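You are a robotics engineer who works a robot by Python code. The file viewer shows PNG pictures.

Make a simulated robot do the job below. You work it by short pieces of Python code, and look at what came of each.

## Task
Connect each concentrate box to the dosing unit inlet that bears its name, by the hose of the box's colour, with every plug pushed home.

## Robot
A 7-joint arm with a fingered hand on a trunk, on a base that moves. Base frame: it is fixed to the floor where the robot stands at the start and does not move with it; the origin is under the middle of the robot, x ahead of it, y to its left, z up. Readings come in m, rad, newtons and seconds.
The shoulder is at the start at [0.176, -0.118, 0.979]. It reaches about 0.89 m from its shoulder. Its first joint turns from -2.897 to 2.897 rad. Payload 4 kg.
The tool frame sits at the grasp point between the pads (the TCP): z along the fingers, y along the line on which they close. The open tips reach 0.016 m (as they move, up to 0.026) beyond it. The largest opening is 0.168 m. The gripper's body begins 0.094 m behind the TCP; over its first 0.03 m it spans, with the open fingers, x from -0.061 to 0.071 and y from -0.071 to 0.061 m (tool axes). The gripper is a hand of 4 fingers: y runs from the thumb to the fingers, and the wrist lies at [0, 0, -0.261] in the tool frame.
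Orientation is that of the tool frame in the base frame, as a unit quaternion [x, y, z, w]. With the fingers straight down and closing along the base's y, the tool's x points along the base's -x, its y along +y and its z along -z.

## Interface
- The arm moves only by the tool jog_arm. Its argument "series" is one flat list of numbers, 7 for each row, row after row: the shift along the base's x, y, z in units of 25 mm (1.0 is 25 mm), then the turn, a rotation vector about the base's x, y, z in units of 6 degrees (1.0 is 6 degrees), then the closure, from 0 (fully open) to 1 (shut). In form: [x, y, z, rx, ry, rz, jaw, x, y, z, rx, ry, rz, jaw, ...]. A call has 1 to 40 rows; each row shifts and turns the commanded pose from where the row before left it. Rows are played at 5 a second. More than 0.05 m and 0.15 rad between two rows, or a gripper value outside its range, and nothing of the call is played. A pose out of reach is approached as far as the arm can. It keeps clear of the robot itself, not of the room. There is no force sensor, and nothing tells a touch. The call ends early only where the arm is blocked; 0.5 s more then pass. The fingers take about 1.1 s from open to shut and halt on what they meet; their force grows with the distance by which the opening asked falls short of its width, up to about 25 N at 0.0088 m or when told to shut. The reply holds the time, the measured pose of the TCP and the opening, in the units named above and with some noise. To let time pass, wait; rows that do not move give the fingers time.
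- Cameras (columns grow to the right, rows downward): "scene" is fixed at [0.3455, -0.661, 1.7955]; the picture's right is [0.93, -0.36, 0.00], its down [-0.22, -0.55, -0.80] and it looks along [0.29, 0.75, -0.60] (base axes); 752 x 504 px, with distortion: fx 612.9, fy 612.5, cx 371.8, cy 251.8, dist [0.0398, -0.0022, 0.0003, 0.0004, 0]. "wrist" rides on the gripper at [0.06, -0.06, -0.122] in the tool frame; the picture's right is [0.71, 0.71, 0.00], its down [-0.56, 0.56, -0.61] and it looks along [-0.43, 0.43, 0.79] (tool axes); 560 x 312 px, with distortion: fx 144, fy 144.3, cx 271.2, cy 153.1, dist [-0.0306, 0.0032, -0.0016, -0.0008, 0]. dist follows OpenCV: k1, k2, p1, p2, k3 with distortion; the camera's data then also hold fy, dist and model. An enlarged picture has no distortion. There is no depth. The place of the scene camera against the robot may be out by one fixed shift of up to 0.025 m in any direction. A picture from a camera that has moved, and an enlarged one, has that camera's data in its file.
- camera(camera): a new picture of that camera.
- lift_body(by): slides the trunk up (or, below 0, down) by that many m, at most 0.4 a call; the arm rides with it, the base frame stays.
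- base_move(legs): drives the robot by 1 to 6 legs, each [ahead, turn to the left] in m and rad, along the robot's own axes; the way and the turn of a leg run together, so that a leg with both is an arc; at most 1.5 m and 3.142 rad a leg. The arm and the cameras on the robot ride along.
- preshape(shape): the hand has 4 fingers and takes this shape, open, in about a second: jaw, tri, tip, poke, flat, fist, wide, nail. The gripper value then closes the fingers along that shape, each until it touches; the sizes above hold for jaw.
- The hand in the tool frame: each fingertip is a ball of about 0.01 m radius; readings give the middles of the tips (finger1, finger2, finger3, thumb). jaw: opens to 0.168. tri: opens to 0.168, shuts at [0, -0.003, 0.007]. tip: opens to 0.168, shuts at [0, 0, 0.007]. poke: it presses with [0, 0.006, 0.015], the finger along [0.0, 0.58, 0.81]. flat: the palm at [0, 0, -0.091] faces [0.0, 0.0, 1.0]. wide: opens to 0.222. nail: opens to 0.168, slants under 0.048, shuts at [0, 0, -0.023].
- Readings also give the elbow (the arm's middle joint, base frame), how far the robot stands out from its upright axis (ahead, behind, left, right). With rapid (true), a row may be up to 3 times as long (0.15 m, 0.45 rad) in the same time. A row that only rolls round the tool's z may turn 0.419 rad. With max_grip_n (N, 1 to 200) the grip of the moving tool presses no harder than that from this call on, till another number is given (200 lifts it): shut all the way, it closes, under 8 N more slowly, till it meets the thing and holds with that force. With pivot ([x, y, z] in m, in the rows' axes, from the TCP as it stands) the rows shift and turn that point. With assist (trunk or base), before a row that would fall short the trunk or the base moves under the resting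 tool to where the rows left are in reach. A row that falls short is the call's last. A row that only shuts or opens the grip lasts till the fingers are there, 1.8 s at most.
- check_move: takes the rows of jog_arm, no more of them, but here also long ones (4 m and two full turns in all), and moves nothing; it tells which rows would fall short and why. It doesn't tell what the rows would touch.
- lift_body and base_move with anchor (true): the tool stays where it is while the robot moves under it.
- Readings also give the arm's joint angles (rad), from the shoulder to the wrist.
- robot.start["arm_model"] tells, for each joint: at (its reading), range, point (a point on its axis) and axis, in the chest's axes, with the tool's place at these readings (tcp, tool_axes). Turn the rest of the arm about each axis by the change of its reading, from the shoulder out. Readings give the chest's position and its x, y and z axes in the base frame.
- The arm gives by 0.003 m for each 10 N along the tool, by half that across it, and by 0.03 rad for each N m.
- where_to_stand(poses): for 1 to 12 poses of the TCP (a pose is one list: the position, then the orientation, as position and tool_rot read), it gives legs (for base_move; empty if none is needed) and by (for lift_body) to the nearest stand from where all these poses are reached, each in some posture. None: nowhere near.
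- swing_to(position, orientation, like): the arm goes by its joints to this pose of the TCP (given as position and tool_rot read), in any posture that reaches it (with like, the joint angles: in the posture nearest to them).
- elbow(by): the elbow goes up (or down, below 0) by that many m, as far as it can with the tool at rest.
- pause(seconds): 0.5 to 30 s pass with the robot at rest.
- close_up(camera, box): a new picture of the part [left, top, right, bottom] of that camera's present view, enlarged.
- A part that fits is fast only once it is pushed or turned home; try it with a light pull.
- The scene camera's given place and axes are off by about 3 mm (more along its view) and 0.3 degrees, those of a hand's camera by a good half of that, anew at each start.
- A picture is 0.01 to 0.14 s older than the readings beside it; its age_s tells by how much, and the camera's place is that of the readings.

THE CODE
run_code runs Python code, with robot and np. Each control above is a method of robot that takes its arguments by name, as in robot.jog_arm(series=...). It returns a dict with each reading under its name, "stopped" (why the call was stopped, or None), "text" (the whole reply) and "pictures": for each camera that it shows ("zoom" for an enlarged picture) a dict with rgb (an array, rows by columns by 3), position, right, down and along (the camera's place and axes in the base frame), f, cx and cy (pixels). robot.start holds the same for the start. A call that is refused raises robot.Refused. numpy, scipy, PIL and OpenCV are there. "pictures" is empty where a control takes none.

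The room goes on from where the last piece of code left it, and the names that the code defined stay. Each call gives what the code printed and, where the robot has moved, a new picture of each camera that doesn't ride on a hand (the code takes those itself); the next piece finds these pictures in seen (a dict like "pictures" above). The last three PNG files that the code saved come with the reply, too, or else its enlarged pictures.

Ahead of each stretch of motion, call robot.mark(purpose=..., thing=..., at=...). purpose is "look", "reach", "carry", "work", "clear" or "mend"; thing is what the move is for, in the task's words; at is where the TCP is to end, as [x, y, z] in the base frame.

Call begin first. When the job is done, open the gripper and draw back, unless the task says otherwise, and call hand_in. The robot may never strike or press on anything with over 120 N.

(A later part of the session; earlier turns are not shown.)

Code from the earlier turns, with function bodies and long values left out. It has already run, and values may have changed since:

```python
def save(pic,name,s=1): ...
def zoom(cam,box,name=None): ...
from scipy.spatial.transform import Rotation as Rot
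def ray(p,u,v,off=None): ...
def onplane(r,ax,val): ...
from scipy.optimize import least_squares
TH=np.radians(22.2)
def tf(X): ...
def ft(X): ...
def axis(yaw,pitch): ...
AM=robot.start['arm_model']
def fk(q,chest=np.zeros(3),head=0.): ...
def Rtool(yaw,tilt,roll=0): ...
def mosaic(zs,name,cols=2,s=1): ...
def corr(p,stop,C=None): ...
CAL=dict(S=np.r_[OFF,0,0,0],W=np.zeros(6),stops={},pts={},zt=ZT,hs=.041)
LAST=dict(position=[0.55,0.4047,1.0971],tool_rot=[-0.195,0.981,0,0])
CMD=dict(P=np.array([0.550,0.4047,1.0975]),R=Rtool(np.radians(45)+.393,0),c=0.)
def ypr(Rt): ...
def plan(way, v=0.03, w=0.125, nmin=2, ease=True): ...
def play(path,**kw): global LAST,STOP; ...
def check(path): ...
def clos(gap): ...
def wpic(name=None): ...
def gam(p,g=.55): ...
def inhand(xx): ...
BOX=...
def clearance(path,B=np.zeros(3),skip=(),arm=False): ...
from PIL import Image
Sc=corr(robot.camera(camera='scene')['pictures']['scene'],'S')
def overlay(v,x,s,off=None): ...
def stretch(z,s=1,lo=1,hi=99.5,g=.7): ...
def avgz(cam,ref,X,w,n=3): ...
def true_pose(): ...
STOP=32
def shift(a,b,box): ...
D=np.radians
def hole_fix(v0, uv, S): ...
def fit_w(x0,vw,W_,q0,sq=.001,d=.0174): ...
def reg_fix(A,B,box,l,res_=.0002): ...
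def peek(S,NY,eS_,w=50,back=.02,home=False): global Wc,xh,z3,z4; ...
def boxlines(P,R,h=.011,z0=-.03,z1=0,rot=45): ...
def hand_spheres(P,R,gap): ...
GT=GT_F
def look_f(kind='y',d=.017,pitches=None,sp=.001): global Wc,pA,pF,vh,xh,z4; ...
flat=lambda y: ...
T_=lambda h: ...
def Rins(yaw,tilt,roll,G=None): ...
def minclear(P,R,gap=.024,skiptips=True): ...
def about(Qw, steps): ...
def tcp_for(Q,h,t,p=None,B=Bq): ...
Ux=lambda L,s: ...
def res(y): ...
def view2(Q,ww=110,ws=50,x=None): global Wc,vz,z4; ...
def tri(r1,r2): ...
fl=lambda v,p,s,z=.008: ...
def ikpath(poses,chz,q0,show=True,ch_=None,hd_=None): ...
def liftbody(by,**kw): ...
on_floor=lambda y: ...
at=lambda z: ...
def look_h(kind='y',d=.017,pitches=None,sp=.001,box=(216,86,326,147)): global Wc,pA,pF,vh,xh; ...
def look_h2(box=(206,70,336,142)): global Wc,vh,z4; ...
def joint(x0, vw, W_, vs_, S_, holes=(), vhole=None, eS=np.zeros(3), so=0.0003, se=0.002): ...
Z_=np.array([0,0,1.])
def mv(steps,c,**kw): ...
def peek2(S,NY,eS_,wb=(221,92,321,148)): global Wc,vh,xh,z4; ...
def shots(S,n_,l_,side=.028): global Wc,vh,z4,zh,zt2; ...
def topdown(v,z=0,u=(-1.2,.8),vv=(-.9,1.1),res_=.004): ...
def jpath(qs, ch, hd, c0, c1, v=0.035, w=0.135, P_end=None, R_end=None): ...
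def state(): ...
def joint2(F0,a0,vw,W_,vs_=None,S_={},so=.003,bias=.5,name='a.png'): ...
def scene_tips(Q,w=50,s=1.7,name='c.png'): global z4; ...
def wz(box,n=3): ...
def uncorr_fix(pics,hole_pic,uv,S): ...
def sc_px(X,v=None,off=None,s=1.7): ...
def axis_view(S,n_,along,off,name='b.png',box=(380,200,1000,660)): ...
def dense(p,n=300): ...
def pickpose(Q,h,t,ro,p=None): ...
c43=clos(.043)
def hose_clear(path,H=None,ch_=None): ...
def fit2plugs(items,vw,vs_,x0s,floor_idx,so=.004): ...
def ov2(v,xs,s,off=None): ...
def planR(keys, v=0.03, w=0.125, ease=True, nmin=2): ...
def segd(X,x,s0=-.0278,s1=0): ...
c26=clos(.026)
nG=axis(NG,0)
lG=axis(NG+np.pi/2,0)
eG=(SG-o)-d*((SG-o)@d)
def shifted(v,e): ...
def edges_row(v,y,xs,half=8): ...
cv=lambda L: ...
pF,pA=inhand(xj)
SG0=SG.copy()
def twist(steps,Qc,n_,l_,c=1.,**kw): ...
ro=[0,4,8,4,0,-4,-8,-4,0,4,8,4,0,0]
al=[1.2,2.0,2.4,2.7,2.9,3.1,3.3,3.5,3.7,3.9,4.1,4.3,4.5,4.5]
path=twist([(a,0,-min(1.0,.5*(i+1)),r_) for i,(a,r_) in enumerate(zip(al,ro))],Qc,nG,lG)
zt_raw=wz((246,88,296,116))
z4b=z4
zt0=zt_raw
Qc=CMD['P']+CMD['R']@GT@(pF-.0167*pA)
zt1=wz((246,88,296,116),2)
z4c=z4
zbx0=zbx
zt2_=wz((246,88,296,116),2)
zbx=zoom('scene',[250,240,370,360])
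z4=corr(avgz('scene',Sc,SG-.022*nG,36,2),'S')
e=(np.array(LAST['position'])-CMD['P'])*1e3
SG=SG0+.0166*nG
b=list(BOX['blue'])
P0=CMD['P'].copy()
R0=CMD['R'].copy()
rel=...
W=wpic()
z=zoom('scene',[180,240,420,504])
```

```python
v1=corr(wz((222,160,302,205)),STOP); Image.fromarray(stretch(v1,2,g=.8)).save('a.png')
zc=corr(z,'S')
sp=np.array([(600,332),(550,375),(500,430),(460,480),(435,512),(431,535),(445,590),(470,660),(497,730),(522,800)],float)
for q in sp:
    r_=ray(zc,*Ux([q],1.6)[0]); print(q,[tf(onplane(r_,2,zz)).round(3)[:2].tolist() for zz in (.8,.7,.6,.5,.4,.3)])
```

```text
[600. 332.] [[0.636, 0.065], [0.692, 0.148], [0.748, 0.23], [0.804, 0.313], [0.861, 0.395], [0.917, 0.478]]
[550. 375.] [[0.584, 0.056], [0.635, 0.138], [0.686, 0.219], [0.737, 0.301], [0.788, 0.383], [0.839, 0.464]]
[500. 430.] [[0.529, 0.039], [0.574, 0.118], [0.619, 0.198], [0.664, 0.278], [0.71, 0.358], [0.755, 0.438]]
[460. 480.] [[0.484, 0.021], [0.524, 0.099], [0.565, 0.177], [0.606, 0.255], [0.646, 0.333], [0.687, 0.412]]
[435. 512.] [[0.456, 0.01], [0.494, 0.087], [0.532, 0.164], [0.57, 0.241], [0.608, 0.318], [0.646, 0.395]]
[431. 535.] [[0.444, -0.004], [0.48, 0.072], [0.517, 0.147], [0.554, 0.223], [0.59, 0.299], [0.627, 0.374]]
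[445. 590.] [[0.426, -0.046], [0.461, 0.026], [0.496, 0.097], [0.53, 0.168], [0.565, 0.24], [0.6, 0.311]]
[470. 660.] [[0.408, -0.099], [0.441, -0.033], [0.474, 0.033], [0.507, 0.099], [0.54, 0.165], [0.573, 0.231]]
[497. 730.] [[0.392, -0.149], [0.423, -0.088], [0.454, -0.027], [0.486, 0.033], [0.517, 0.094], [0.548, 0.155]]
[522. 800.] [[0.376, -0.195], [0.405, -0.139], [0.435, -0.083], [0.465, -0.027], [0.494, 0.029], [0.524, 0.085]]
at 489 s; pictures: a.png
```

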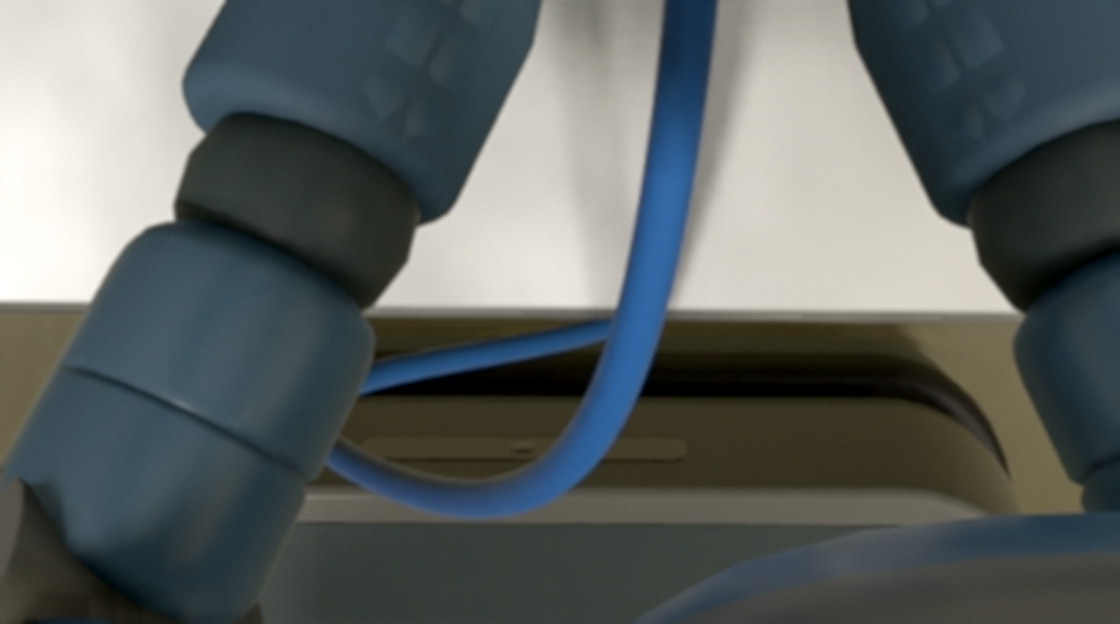

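```python
sd=Ux(dense(sp),1.6); rs=[ray(zc,*q) for q in sd]
for q in Ux([(690,20),(668,180),(640,340),(600,435),(540,490),(470,500),(400,482),(340,455),(375,380),(450,361),(530,345),(605,331)],2.):
    rw=ray(v1,*q); T=[tri(rw,r) for r in rs]; e=np.array([t[1][0] for t in T])
    idx=[i for i in range(1,len(e)-1) if e[i]<e[i-1] and e[i]<e[i+1] and e[i]<.004]
    print(q.round(),[tf(T[i][0]).round(3).tolist() for i in idx],'end',tf(T[-1][0]).round(3),round(e[-1],3),[tf(onplane(rw,2,zz)).round(3)[:2].tolist() for zz in (.4,.3,.2)])
```

```text
[345.  10.] [[0.622, 0.047, 0.822]] end [0.527 0.058 0.329] 0.016 [[0.552, 0.047], [0.536, 0.047], [0.519, 0.048]]
[334.  90.] [[0.603, 0.049, 0.816], [0.502, 0.054, 0.412]] end [0.498 0.049 0.374] 0.007 [[0.499, 0.054], [0.474, 0.055], [0.449, 0.056]]
[320. 170.] [[0.58, 0.052, 0.804], [0.49, 0.059, 0.533]] end [0.472 0.041 0.422] 0.028 [[0.445, 0.063], [0.412, 0.066], [0.378, 0.068]]
[300. 217.] [[0.563, 0.058, 0.789], [0.486, 0.067, 0.59]] end [0.459 0.041 0.447] 0.042 [[0.413, 0.076], [0.374, 0.081], [0.336, 0.085]]
[270. 245.] [[0.544, 0.068, 0.763], [0.487, 0.078, 0.624]] end [0.453 0.048 0.458] 0.054 [[0.394, 0.096], [0.352, 0.104], [0.31, 0.112]]
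[235. 250.] [[0.53, 0.081, 0.732], [0.49, 0.092, 0.637]] end [0.452 0.06  0.455] 0.063 [[0.39, 0.119], [0.348, 0.131], [0.306, 0.142]]
[200. 241.] [[0.521, 0.096, 0.703], [0.496, 0.106, 0.642]] end [0.455 0.075 0.442] 0.07 [[0.396, 0.142], [0.355, 0.158], [0.313, 0.173]]
[170. 227.] [[0.515, 0.112, 0.676], [0.504, 0.117, 0.648]] end [0.46  0.09  0.427] 0.075 [[0.405, 0.162], [0.365, 0.181], [0.325, 0.199]]
[187. 190.] [[0.541, 0.1, 0.708], [0.502, 0.117, 0.6]] end [0.469 0.095 0.397] 0.065 [[0.431, 0.15], [0.395, 0.167], [0.359, 0.183]]
[225. 180.] [[0.558, 0.082, 0.748], [0.5, 0.103, 0.58]] end [0.471 0.081 0.398] 0.054 [[0.437, 0.126], [0.403, 0.138], [0.368, 0.151]]
[265. 172.] [[0.571, 0.067, 0.778], [0.496, 0.086, 0.557]] end [0.472 0.066 0.403] 0.042 [[0.443, 0.099], [0.409, 0.108], [0.376, 0.116]]
[302. 165.] [[0.579, 0.057, 0.797], [0.493, 0.069, 0.535]] end [0.474 0.05  0.412] 0.031 [[0.448, 0.074], [0.415, 0.079], [0.382, 0.083]]
at 489 s; pictures: none, as the robot has not moved
```

```python
q0,ch,hd=state(); lo,hi=np.array(AM['range']).T
def ikm(P,R,c,q_init):
    def res(q):
        p,Rr,_=fk(q,c,hd); m=(q-(lo+hi)/2)/((hi-lo)/2)
        return [*(p-P)*100,*Rot.from_matrix(Rr@R.T).as_rotvec()*20,*(m**3*.05)]
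    s=least_squares(res,np.clip(q_init,lo+.02,hi-.02),bounds=(lo,hi)); return s.x,np.linalg.norm(s.fun[:6])
for chz in (.56,.62):
  c=ch.copy(); c[2]=chz
  for h in (60,90,120,150,-90,-120):
    best=[]
    for qi in ([-1.2,1.8,1.,1.8,.6,.5,0.],[-1.38,2.06,.82,2.04,-.66,-.51,-1.54],[-.5,1.6,1.4,1.5,0,.5,2.],[-1.,1.2,1.2,1.8,1.,1.,-.5]):
        q,e=ikm(ft([.50,-.02,.22]),Rtool(T_(h),D(-62)),c,np.array(qi)); 
        if e<.05 and not any(np.abs(q-b).max()<.1 for b in best): best.append(q)
    for q in best:
        J=fk(q,c,hd)[2]; print(chz,h,q.round(2),'margin %.2f'%np.minimum(q-lo,hi-q).min(),'sh',tf(J[2]).round(2),'el',tf(J[3]).round(2),'j5',tf(J[4]).round(2),'wr',tf(J[5]).round(2))
    if not best: print(chz,h,'none')
```

```text
0.56 60 [ 0.13 -0.56  1.29  1.78  0.88  0.86  1.3 ] margin 0.58 sh [0.3  0.1  0.56] el [0.54 0.21 0.6 ] j5 [0.59 0.23 0.39] wr [0.62 0.18 0.34]
0.56 90 [-1.04  1.    1.32  1.92  1.08 -0.    0.89] margin 0.39 sh [0.22 0.26 0.56] el [0.48 0.28 0.59] j5 [0.5  0.28 0.38] wr [0.5  0.21 0.34]
0.56 120 [-1.55  1.71  1.31  2.    1.08 -0.68  0.6 ] margin 0.39 sh [0.14 0.28 0.56] el [0.4  0.24 0.59] j5 [0.4  0.24 0.38] wr [0.38 0.18 0.34]
0.56 120 [-0.91  1.76  1.4   2.36 -0.98 -1.78 -1.66] margin 0.21 sh [0.24 0.25 0.56] el [0.41 0.05 0.57] j5 [0.35 0.12 0.38] wr [0.38 0.18 0.34]
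0.56 150 [-0.95  1.72  1.43  2.32  1.15 -1.81  0.23] margin 0.20 sh [0.24 0.25 0.56] el [0.43 0.07 0.56] j5 [0.36 0.13 0.37] wr [0.3  0.1  0.34]
0.56 -90 [ 0.25  0.94  1.41  1.4  -1.06  1.19 -2.71] margin 0.29 sh [0.3  0.08 0.56] el [ 0.4  -0.17  0.57] j5 [ 0.43 -0.26  0.38] wr [ 0.5  -0.25  0.34]
0.56 -120 [-0.09  1.62  1.37  1.54 -1.03  0.98 -2.69] margin 0.31 sh [0.3  0.13 0.56] el [ 0.32 -0.13  0.58] j5 [ 0.32 -0.21  0.38] wr [ 0.38 -0.22  0.34]
0.62 60 [ 0.09 -0.51  1.51  1.57  0.88  0.83  1.3 ] margin 0.55 sh [0.3  0.1  0.62] el [0.55 0.21 0.6 ] j5 [0.59 0.23 0.39] wr [0.62 0.18 0.34]
0.62 90 [ 0.29 -1.1   1.48  1.89  0.78  0.55  1.47] margin 0.58 sh [0.3  0.07 0.62] el [0.48 0.27 0.61] j5 [0.47 0.26 0.39] wr [0.5  0.21 0.34]
0.62 120 [-1.53  1.69  1.54  1.78  1.09 -0.69  0.62] margin 0.38 sh [0.15 0.28 0.62] el [0.41 0.24 0.59] j5 [0.4  0.24 0.38] wr [0.38 0.18 0.34]
0.62 120 [-0.83  1.68  1.62  2.16 -0.91 -1.8  -1.59] margin 0.21 sh [0.25 0.24 0.62] el [0.42 0.05 0.57] j5 [0.36 0.12 0.38] wr [0.38 0.18 0.34]
0.62 150 [-0.84  1.64  1.66  2.12  1.09 -1.84  0.16] margin 0.16 sh [0.25 0.24 0.62] el [0.43 0.06 0.56] j5 [0.36 0.13 0.37] wr [0.3  0.1  0.34]
0.62 -90 [ 1.1  -0.24  1.62  1.28 -1.1   0.86 -2.56] margin 0.37 sh [ 0.22 -0.03  0.62] el [ 0.39 -0.22  0.57] j5 [ 0.44 -0.29  0.38] wr [ 0.5  -0.25  0.34]
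0.62 -120 [-0.05  1.57  1.58  1.35 -1.01  0.97 -2.72] margin 0.28 sh [0.31 0.13 0.62] el [ 0.32 -0.13  0.58] j5 [ 0.32 -0.21  0.38] wr [ 0.38 -0.22  0.34]
at 489 s; pictures: none, as the robot has not moved
```

```python
BH=np.array([[.665,.045,.843],[.622,.047,.822],[.58,.052,.804],[.544,.068,.763],[.521,.096,.703],[.505,.125,.635],[.50,.103,.58],[.493,.069,.535],[.492,.03,.43],[.495,0,.32],[.497,-.02,.2]])
BHd=np.array([ft(p) for p in dense(BH,120)])
c60=clos(.06)
way=[(ft([0.60,0.06,0.93]),T_(10),D(25),c43),(ft([0.50,0.14,0.93]),T_(45),D(3),c43),(ft([0.43,0.21,0.84]),T_(80),D(-28),clos(.05)),(ft([0.42,0.22,0.68]),T_(100),D(-55),c60)]
path=plan(way,v=.035,w=.125); check(path); clearance(path,arm=True); hose_clear(path); hose_clear(path,BHd)
q=ikpath([(tf(p),np.degrees(ypr(R)[0]-TH),np.degrees(ypr(R)[1])) for p,R,c in path[::3]+path[-1:]],0.957,np.array(LAST['joint angles']))
print()
q=ikpath([((.42,.22,.32),100,-55),((.47,.08,.25),105,-60),((.50,-.02,.22),108,-62)],0.597,q)
```

```text
21 rows: every row is in reach
fingertips at the last pose, as now bent (base frame): [[0.319, 0.384, 0.654], [0.333, 0.362, 0.691], [0.295, 0.338, 0.691], [0.28, 0.36, 0.653]]
clear mm: {'blue': (33, 'mid', 0)} [-1.62  0.9   0.93  2.14  0.91  0.49  1.06]
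hose clearance (np.float64(0.05452463663223589), 'mid', 16, array([0.54, 0.28, 0.76]))
hose clearance (np.float64(0.05408021995453178), 'tip', 0, array([0.65, 0.05, 0.83]))
[0.6371 0.046  0.904 ] 2.6020612902764664 30.52570399099817 err 0.00 [-0.83  1.62  0.08  1.94 -0.5   0.68  1.94] sh [0.25 0.24 0.96] el [0.29 0.2  1.22] j5 [0.44 0.06 1.16]
[0.5669 0.0786 0.93  ] 19.126750528000066 19.121243818291973 err 0.00 [-0.82  1.66 -0.03  1.89 -0.65  1.05  1.79] sh [0.25 0.24 0.96] el [0.27 0.22 1.22] j5 [0.41 0.06 1.19]
[0.518  0.1225 0.93  ] 37.32701446656281 8.227756018646502 err 0.00 [-0.94  1.6  -0.09  1.91 -0.46  1.26  1.49] sh [0.24 0.25 0.96] el [0.25 0.24 1.22] j5 [0.42 0.11 1.2 ]
[0.4774 0.1614 0.9218] 54.450467723429 -4.2726111848761095 err 0.00 [-1.13  1.37 -0.1   1.94  0.29  1.32  0.89] sh [0.21 0.27 0.96] el [0.22 0.27 1.22] j5 [0.43 0.21 1.2 ]
[0.4426 0.1969 0.878 ] 70.44213709335925 -18.198933828278033 err 0.00 [-1.31  1.16 -0.02  2.08  0.72  1.14  0.63] sh [0.18 0.28 0.96] el [0.21 0.28 1.22] j5 [0.41 0.31 1.15]
[0.4265 0.2135 0.8143] 84.90281040648995 -33.69991193930957 err 0.00 [-1.48  1.03  0.21  2.22  0.82  0.86  0.72] sh [0.15 0.28 0.96] el [0.24 0.32 1.21] j5 [0.39 0.39 1.07]
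[0.4204 0.2196 0.7145] 96.79730155012871 -49.95698074283385 err 0.00 [-1.61  0.95  0.73  2.2   0.87  0.55  0.98] sh [0.13 0.28 0.96] el [0.29 0.41 1.13] j5 [0.35 0.46 0.93]
[0.42 0.22 0.68] 100.00000000000004 -54.999999999999986 err 0.00 [-1.63  0.9   0.94  2.13  0.91  0.49  1.06] sh [0.13 0.28 0.96] el [0.3  0.44 1.08] j5 [0.34 0.47 0.88]

(0.42, 0.22, 0.32) 100 -55 err 0.00 [-1.63  0.9   0.94  2.13  0.91  0.49  1.06] sh [0.13 0.28 0.6 ] el [0.3  0.44 0.72] j5 [0.34 0.47 0.52]
(0.47, 0.08, 0.25) 105 -60 err 0.00 [-1.4   1.07  1.31  2.08  1.05 -0.06  1.04] sh [0.17 0.28 0.6 ] el [0.42 0.37 0.63] j5 [0.4  0.36 0.42]
(0.5, -0.02, 0.22) 108 -62 err 0.00 [-1.16  1.18  1.49  1.96  1.16 -0.43  0.92] sh [0.2  0.27 0.6 ] el [0.47 0.27 0.58] j5 [0.44 0.27 0.37]
at 489 s; pictures: scene
```

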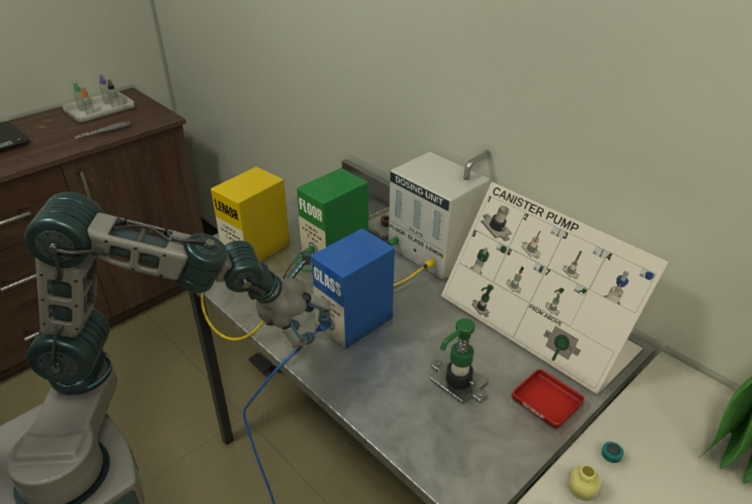

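```python
robot.mark(purpose='reach',thing='second blue plug, hanging from the GLASS box',at=[float(v) for v in ft([0.50,-0.02,0.22])])
r=play(path)
Wa=corr(wpic(),STOP); save(gam(Wa),'a.png',2)
if not r['stopped']: r=liftbody(-0.36)
Wb=corr(wpic(),STOP); save(gam(Wb),'b.png',2)
```

```text
stop 159 t 493.7 stopped None pos [0.3044 0.3663 0.6768] err mm [-1.3  3.9 -3.2] rot err [-0.0019 -0.0015 -0.0066] gap 0.057
  q [-1.669, 0.951, 0.974, 2.073, 0.923, 0.504, 1.042] chest [0.0287, 0.1389, 0.9593] tips [[0.0394, -0.0005, 0.0068], [0.0007, 0.0388, 0.007], [-0.0387, -0.0004, 0.0056], [-0.0003, -0.0383, 0.0075]]
stop 160 None [0.3035 0.3662 0.3175] err [-2.2  3.8 -2.5] [ 0.0006 -0.0018 -0.0058] q [-1.667, 0.948, 0.969, 2.079, 0.922, 0.506, 1.044] elbow [0.2998 0.4398 0.7213] [0.0284, 0.1386, 0.6001]
at 500 s; pictures: scene, a.png, b.png
```

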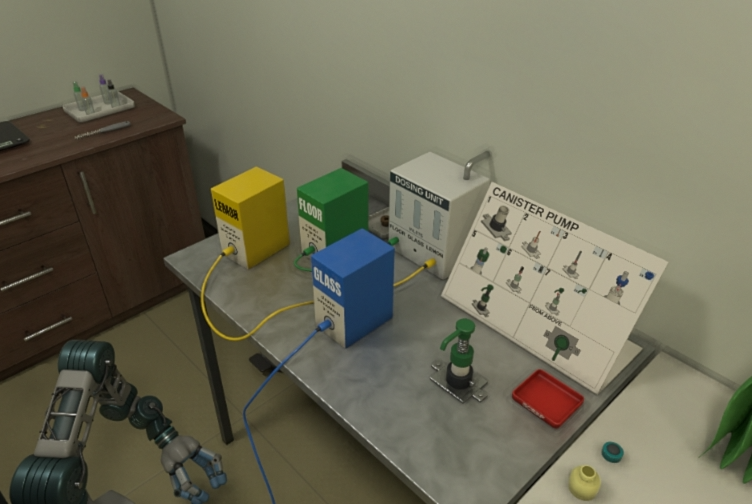

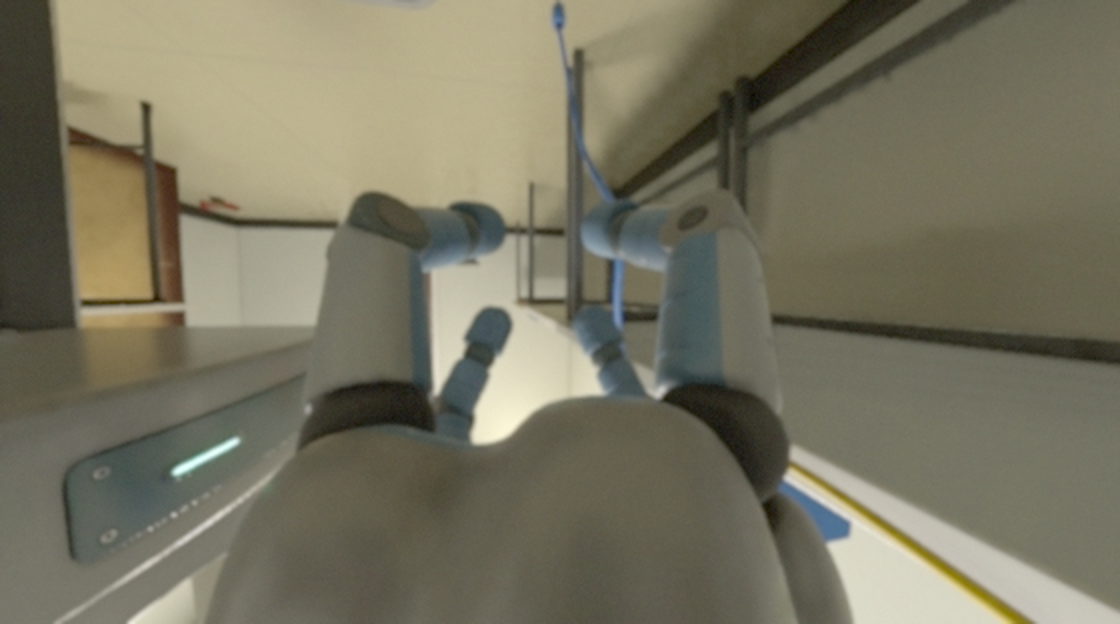

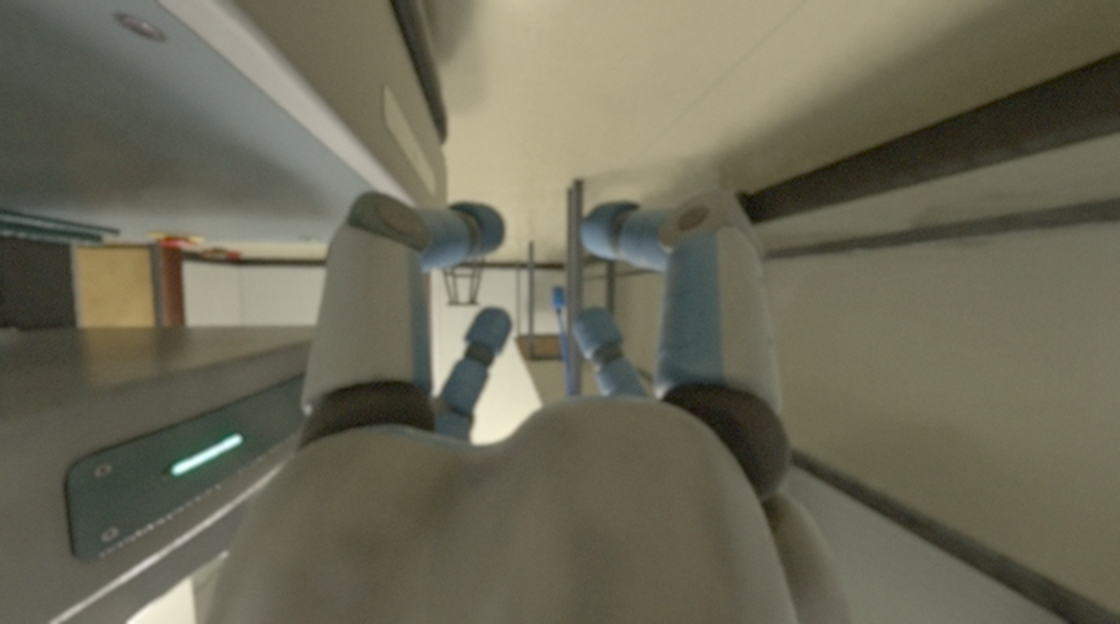

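```python
Xb,e=tri(ray(Wa,279.3,7.5),ray(Wb,279.2,148.5)); print(tf(Xb),e)
vb=corr(wz((254,135,304,163),3),STOP); Image.fromarray(stretch(vb,2,g=.8)).save('a.png')
# hose course from the two views
pa=Ux(dense(np.array([(560,30),(565,62),(572,100),(581,140),(594,175),(610,200)],float),200),2.); ra=[ray(Wa,*q) for q in pa]
for q in Ux([(560,312),(563,335),(567,360),(571,392)],2.):
    rw=ray(Wb,*q); print([tf(tri(rw,r)[0]).round(3).tolist() for r in [min(ra,key=lambda r:tri(rw,r)[1][0])]])
```

```text
[0.4781 0.001  0.3253] [np.float64(0.0006217731293987471), np.float64(0.000621773129398715)]
[[0.479, 0.002, 0.344]]
[[0.481, 0.012, 0.373]]
[[0.486, 0.014, 0.406]]
[[0.488, 0.027, 0.443]]
at 500 s; pictures: a.png
```

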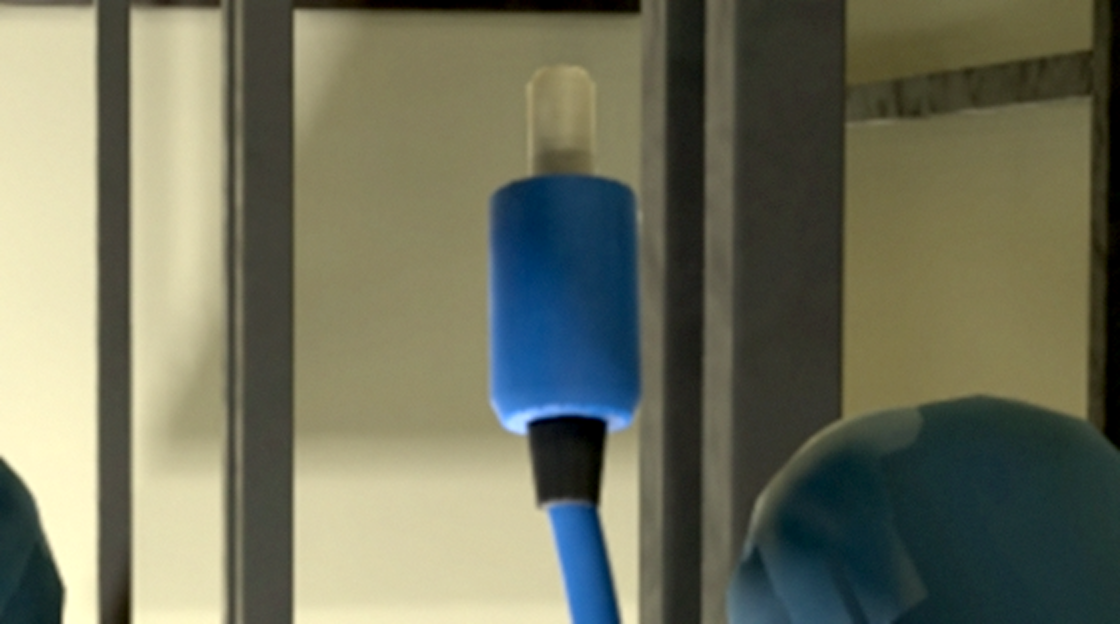

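```python
W_={'pin':Ux([(527,95),(530,155),(595,95),(594,155),(561,64),(537,71),(585,71)],2.),'sil':Ux([(490,210),(491,300),(491,395),(638,210),(639,300),(640,395),(563,175),(515,182),(612,182),(502,423),(631,423),(520,434),(612,432)],2.),'base':Ux([(545,418),(567,415),(590,418)],2.),'rel':Ux([(568,501),(538,507),(598,506)],2.)}
a0=ft([0,-.3,-.95]); a0/=np.linalg.norm(a0)
xh,_=joint2(Xb+.014*a0,a0,vb,W_); aB=axis(*xh[3:5]); print(tf(xh[:3]),tf(aB),'centre',tf(xh[:3]-.014*aB))
def Rgrip(a,hdir,pitch):
    # tool rotation that has plug axis a at the given in-hand pitch, the hand standing on the side hdir
    up=hdir-a*(hdir@a); up/=np.linalg.norm(up); y=np.cross(up,a); Rp_=np.c_[a,y,up]
    return Rp_@Rot.from_euler('y',D(pitch)).as_matrix()@GT.T
Rg=Rgrip(aB,axis(T_(103),0),-33); print(np.degrees(ypr(Rg))-[22.2,0,0], GT.T@Rg.T@aB)
```

```text
rms 0.54 scene off [0. 0.] bias [0.2 0. ] sd mm [1.39 1.98 0.11]
[0.477  0.0017 0.3123] [ 0.0326 -0.2311 -0.9724] centre [0.4766 0.0049 0.3259]
[106.351  -70.4123   3.5563] [ 0.8387 -0.     -0.5446]
at 500 s; pictures: a.png
```

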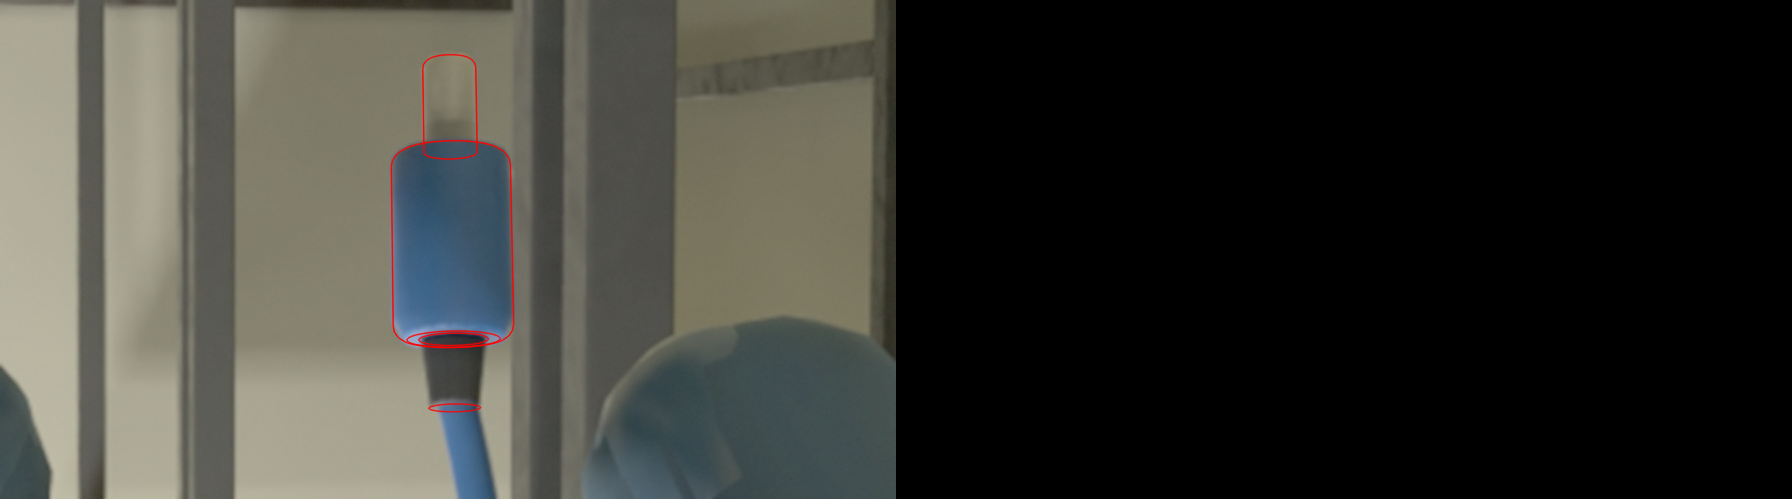

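```python
pP=np.array([.0165,.0012,-.0066]); QB=xh[:3]-.0167*aB-ft([0,.002,0])
upB=Rg@GT@np.array([np.sin(D(33)),0,np.cos(D(33))]); print(tf(upB))
P_,R_=true_pose(); B_=P_-CMD['P']; print(B_*1e3)
Pg=QB-Rg@GT@pP-B_; Ppre=Pg+.035*upB
path=planR([(Ppre+.06*upB+[0,0,.008],Rgrip(aB,axis(T_(102),0),-37),c60),(Ppre,Rg,c60)],v=.028); check(path); clearance(path,arm=True)
BH=np.array([[.665,.045,.843],[.622,.047,.822],[.58,.052,.804],[.544,.068,.763],[.521,.096,.703],[.505,.125,.635],[.50,.103,.58],[.493,.069,.535],[.488,.030,.443],[.481,.014,.373],[.477,.005,.326]])
BHd=np.array([ft(p) for p in dense(BH,120)]); hose_clear(path,BHd); hose_clear([(Pg+B_,Rg,c43)],BHd[:-6])
r=play(path)
W=wpic(); save(gam(W),'b.png',2)
vb=corr(wz((206,82,336,154)),STOP); Image.fromarray(stretch(vb,2,g=.8)).save('a.png')
```

```text
[-0.2235  0.9466 -0.2325]
[-1.8815  4.2308 -1.9078]
9 rows: every row is in reach
fingertips at the last pose, as now bent (base frame): [[0.441, 0.23, 0.308], [0.452, 0.215, 0.36], [0.407, 0.184, 0.361], [0.396, 0.198, 0.309]]
clear mm: {} [-1.39  1.15  1.18  2.18  1.23 -0.04  0.98]
hose clearance (np.float64(0.014384328490608557), 'tip', 8, array([0.48, 0.01, 0.37]))
hose clearance (np.float64(0.018445099451928654), 'tip', 0, array([0.48, 0.01, 0.36]))
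stop 161 t 501.9 stopped None pos [0.4219 0.2121 0.3374] err mm [-0.9  3.8 -2.6] rot err [-0.0028 -0.0004 -0.0023] gap 0.0571
  q [-1.384, 1.121, 1.18, 2.185, 1.229, -0.024, 0.991] chest [0.0281, 0.1391, 0.5977] tips [[0.0394, -0.0005, 0.0068], [0.0007, 0.0388, 0.007], [-0.0387, -0.0004, 0.0056], [-0.0003, -0.0383, 0.0075]]
at 502 s; pictures: scene, b.png, a.png
```

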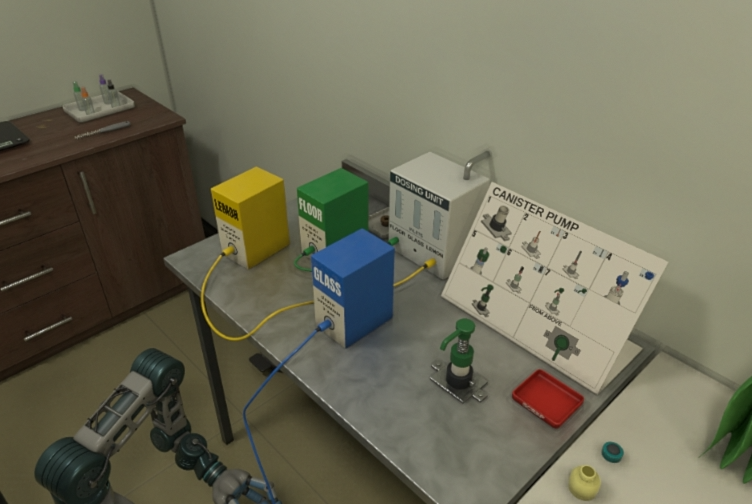

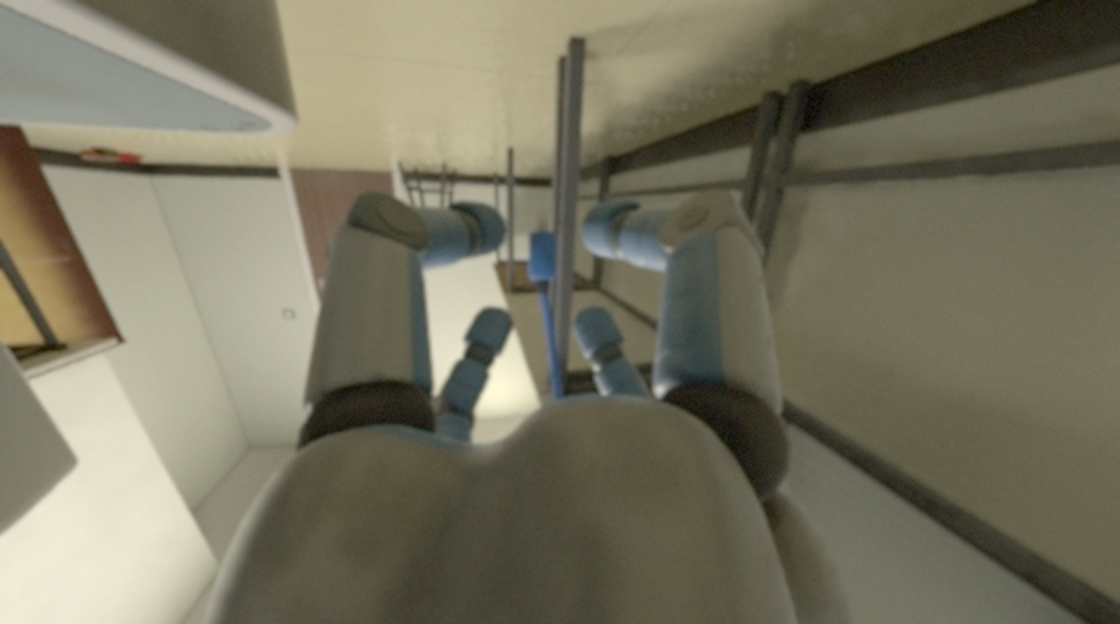

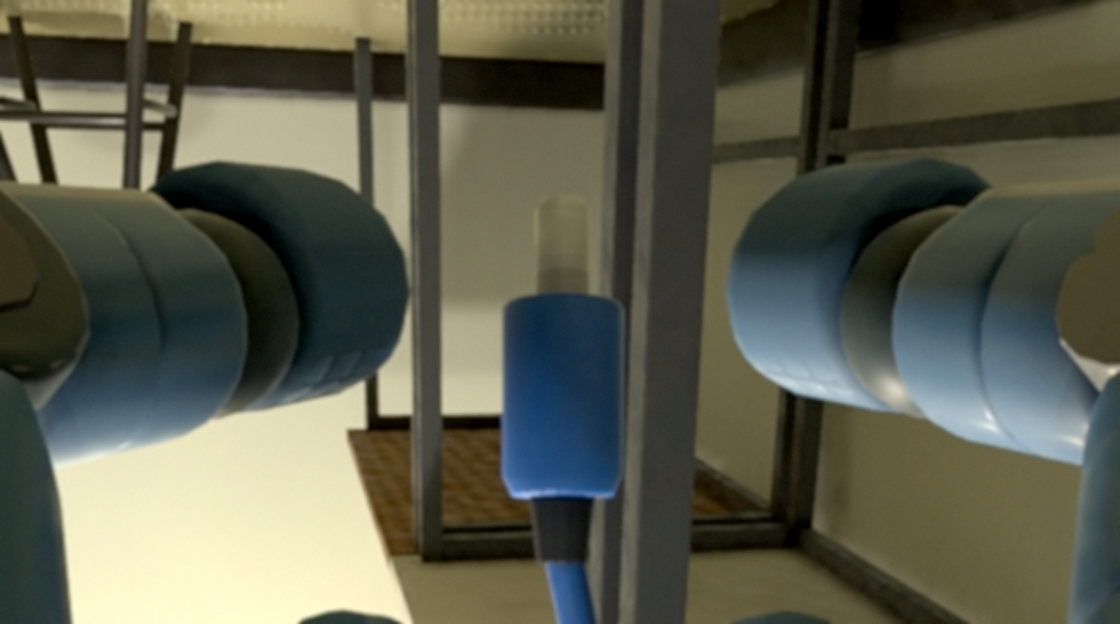

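```python
vz=corr(wz((226,101,316,151),4),STOP); Image.fromarray(stretch(vz,2,g=.7)).save('b.png')
W_={'pin':Ux([(535,215),(537,275),(588,215),(587,275),(562,194),(543,200),(581,200)],2.),'sil':Ux([(504,320),(502,400),(501,470),(625,320),(624,400),(622,470),(564,293),(520,297),(608,299),(512,496),(612,497)],2.),'rel':Ux([(562,562)],2.)}
xh2,_=joint2(xh[:3],aB,vb,W_); print(tf(xh2[:3]),tf(axis(*xh2[3:5]))); inhand(xh2)
Image.fromarray(overlay(vz,xh2,2.)).save('c.png')
```

```text
rms 0.54 scene off [0. 0.] bias [0.2 0. ] sd mm [0.87 1.22 0.21]
[ 0.4773 -0.0009  0.3116] [ 0.0298 -0.2352 -0.9715]
in hand: F [ 0.012   0.0014 -0.0452] yaw 0.1 pitch -33.0
at 502 s; pictures: b.png, a.png, c.png
```

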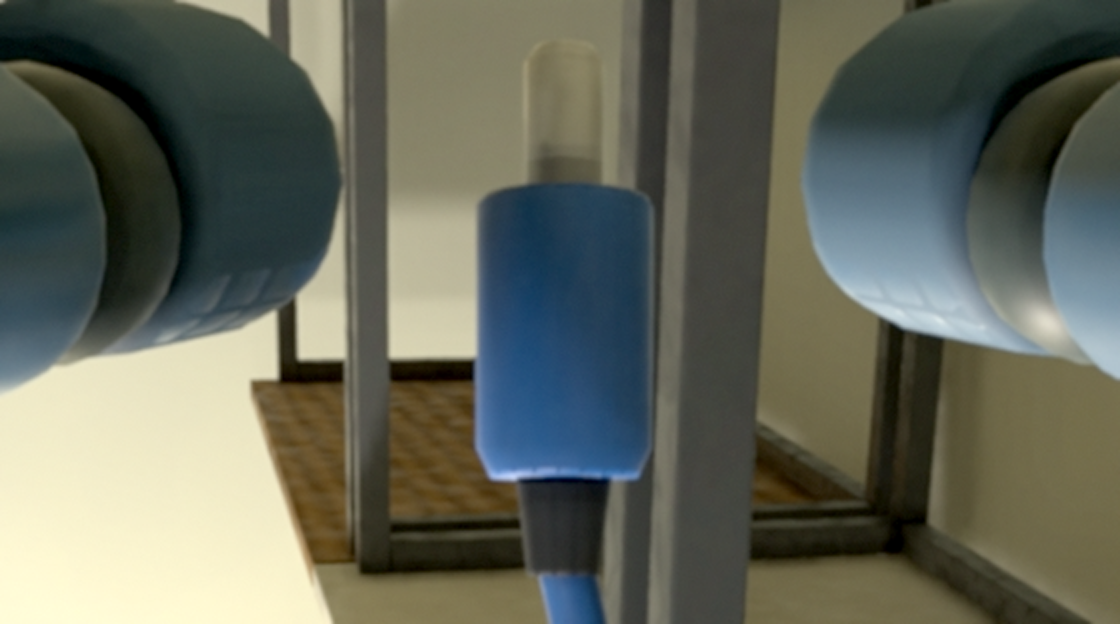

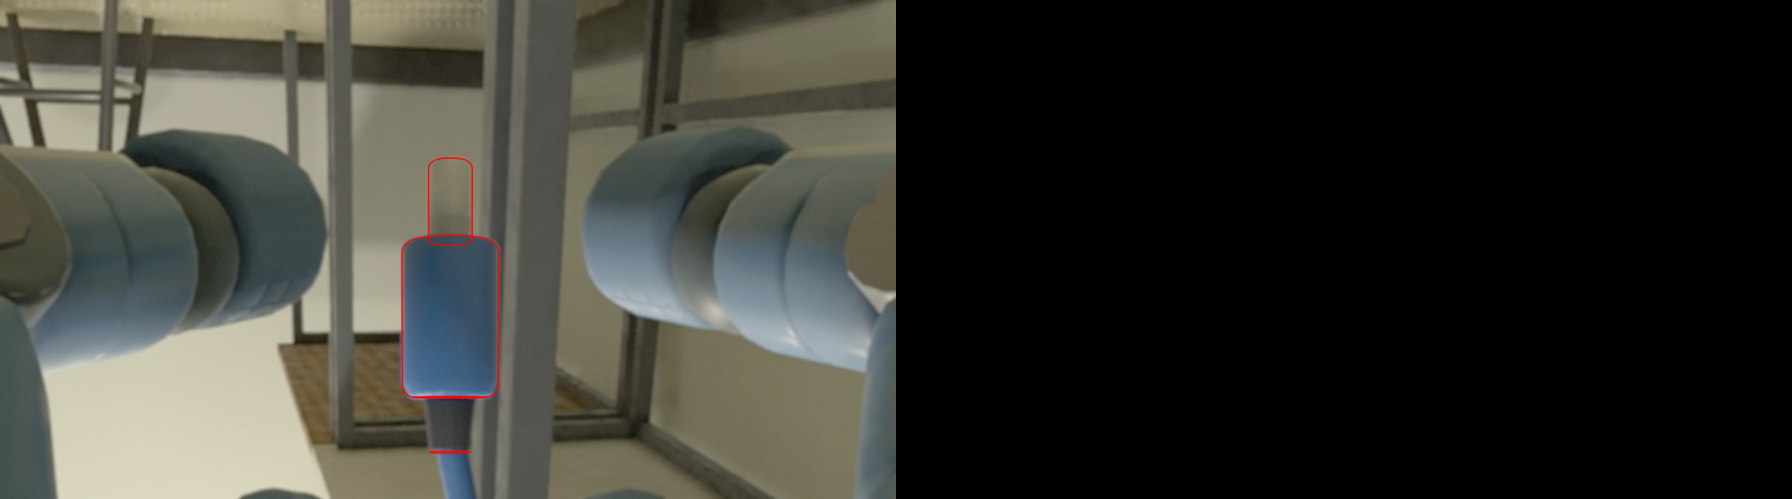

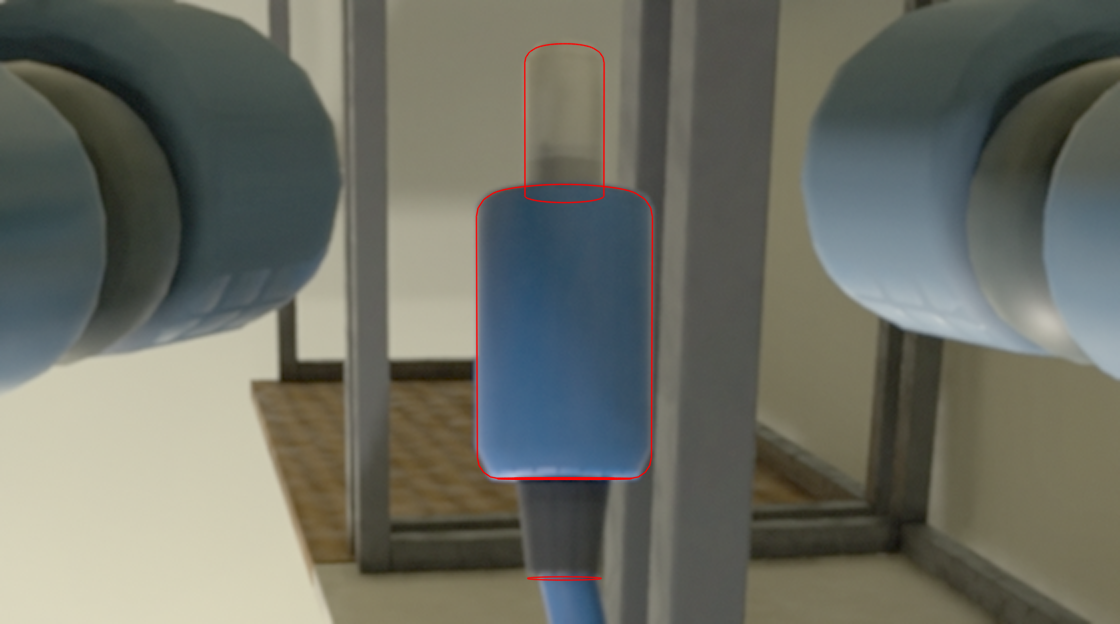

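```python
pF,pA=inhand(xh2); Ft=np.array([.0312,.0012,-.0146])
d=CMD['R']@GT@(pF-Ft); P0=CMD['P'].copy(); R0=CMD['R'].copy(); print(d*1e3)
r=play([(P0+d*s,R0,clos(g)) for s,g in [(.25,.056),(.6,.051),(.85,.047),(1,.044)]])
W=wpic()
vb=corr(wz((206,92,336,164)),STOP); Image.fromarray(stretch(vb,2,g=.75)).save('b.png')
Image.fromarray(overlay(vb,xh2,2.)).save('c.png'); inhand(xh2)
```

```text
in hand: F [ 0.012   0.0014 -0.0452] yaw 0.1 pitch -33.0
[ 20.2844 -28.8159   7.8784]
stop 162 t 503.1 stopped None pos [0.4391 0.1834 0.3464] err mm [-4.   3.9 -1.5] rot err [-0.0026  0.0019 -0.0036] gap 0.0457
  q [-1.307, 1.164, 1.155, 2.22, 1.253, -0.14, 0.962] chest [0.0282, 0.1391, 0.5977] tips [[0.0294, 0.0002, 0.0045], [-0.0003, 0.0275, 0.0052], [-0.0285, 0.0003, 0.0052], [-0.0001, -0.029, 0.005]]
in hand: F [ 0.0324 -0.0002 -0.0149] yaw 0.1 pitch -33.1
at 503 s; pictures: scene, b.png, c.png
```

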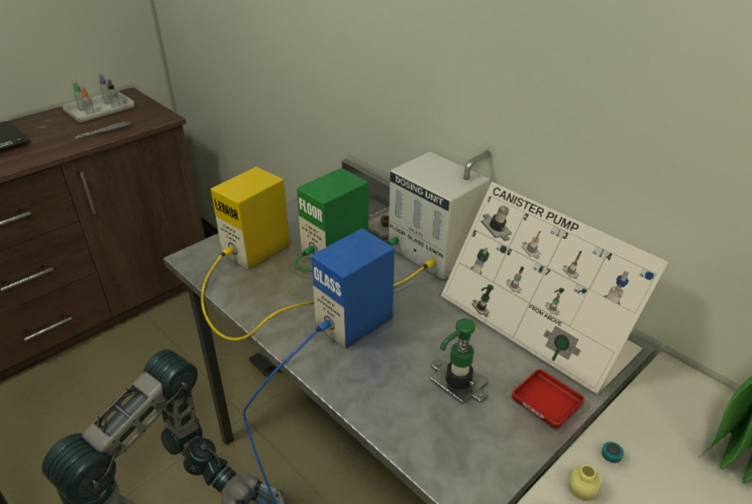

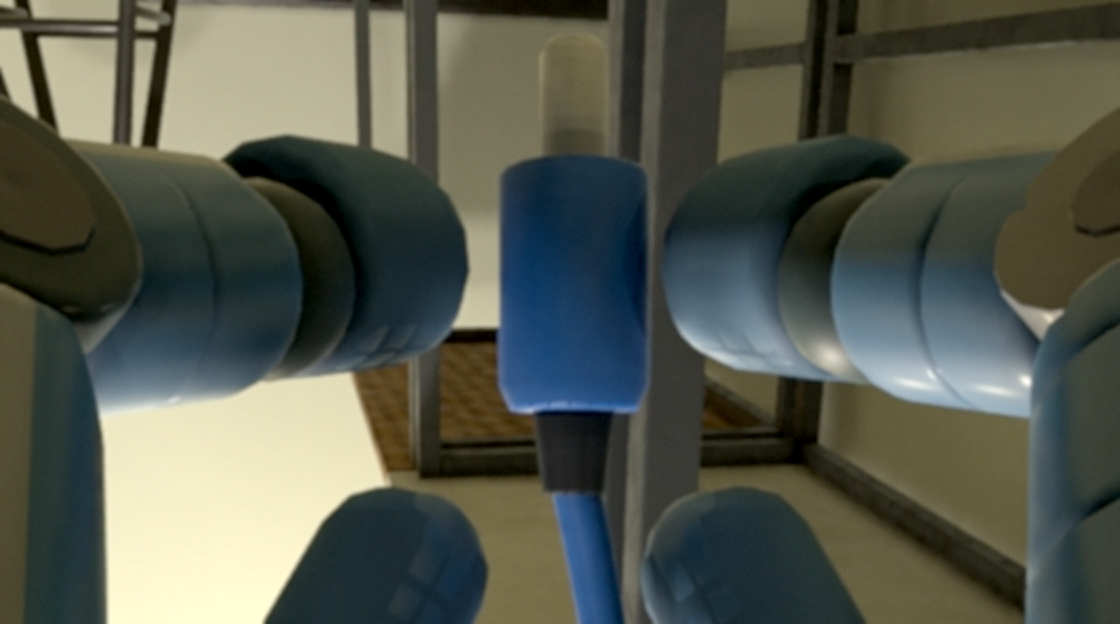

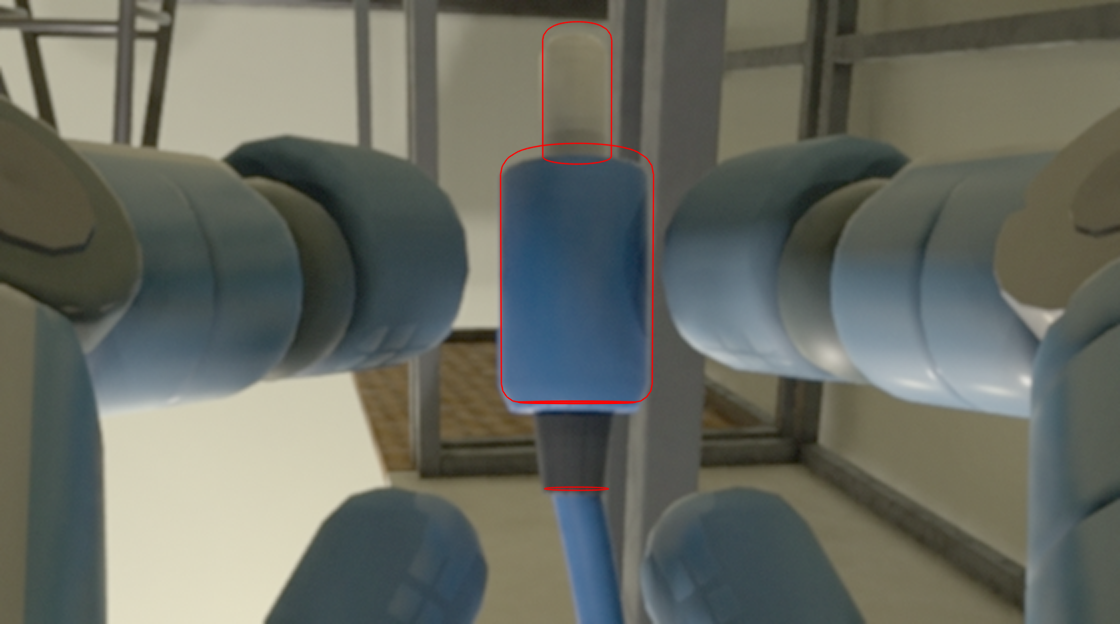

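```python
W_={'pin':Ux([(539,60),(542,135),(608,60),(605,135),(574,33),(549,40),(598,40)],2.),'sil':Ux([(501,185),(500,280),(498,380),(647,185),(648,280),(649,380),(574,155),(515,163),(633,164),(512,410),(636,411)],2.),'rel':Ux([(574,492)],2.)}
xh3,_=joint2(xh2[:3],axis(*xh2[3:5]),vb,W_); pF,pA=inhand(xh3); print('pinch pt',pF-.0167*pA, 'good grip (same kind of fit)',np.array([.0306,.0012,-.0131])-.0167*axis(0,D(-27.1)))
```

```text
rms 0.55 scene off [0. 0.] bias [0.2 0. ] sd mm [0.57 0.79 0.13]
in hand: F [ 0.0305  0.0001 -0.016 ] yaw 0.1 pitch -32.8
pinch pt [ 0.0165  0.0001 -0.007 ] good grip (same kind of fit) [ 0.0157  0.0012 -0.0055]
at 503 s; pictures: a.png
```

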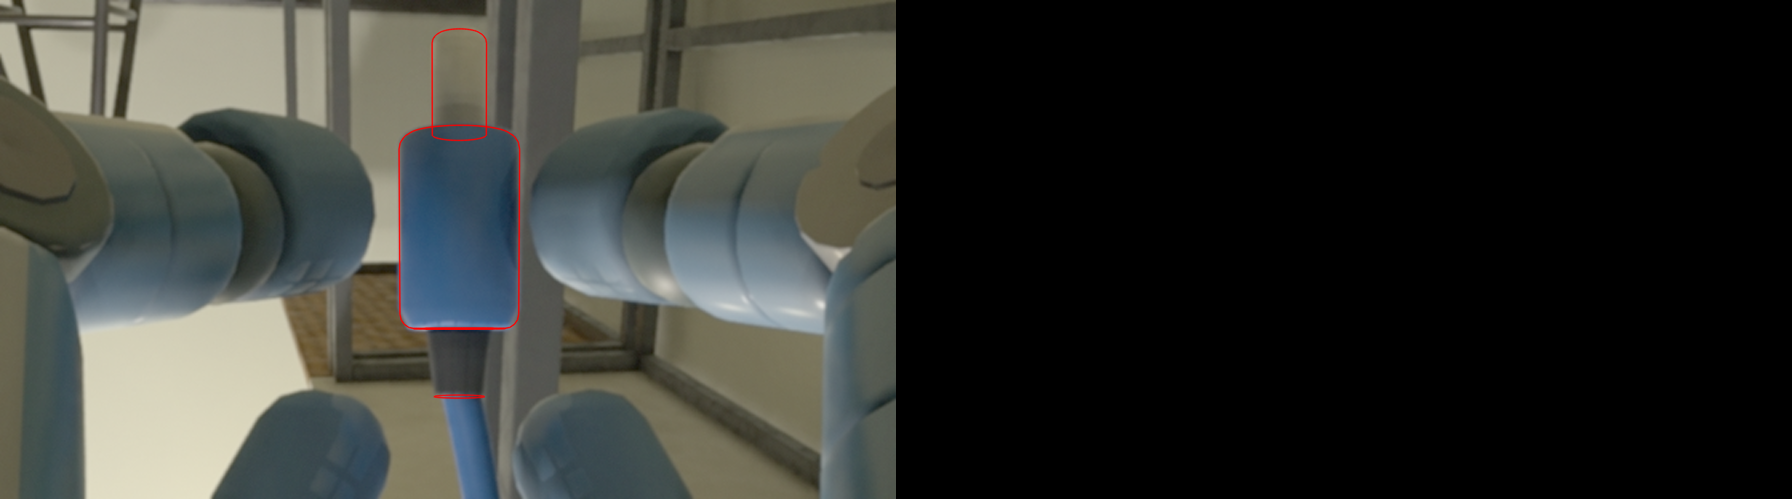

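```python
d=CMD['R']@GT@np.array([-.0008,-.0012,-.0018]); P0=CMD['P'].copy(); R0=CMD['R'].copy()
r=play([(P0+d,R0,clos(.040)),(P0+d,R0,clos(.036)),(P0+d,R0,c26)],max_grip_n=4)
W=wpic(); v_a=corr(wz((206,92,336,164),2),STOP); Image.fromarray(stretch(v_a,2,g=.75)).save('a.png')
```

```text
stop 163 t 505.0 stopped None pos [0.4426 0.1815 0.3461] err mm [-2.6  3.  -2. ] rot err [-0.0039 -0.0003 -0.0012] gap 0.0298
  q [-1.302, 1.162, 1.157, 2.217, 1.255, -0.145, 0.958] chest [0.0282, 0.1391, 0.5977] tips [[0.0223, -0.0002, 0.0053], [-0.0001, 0.0194, 0.0038], [-0.0169, 0.0001, 0.0035], [0.0002, -0.0229, 0.0055]]
at 505 s; pictures: scene, a.png
```

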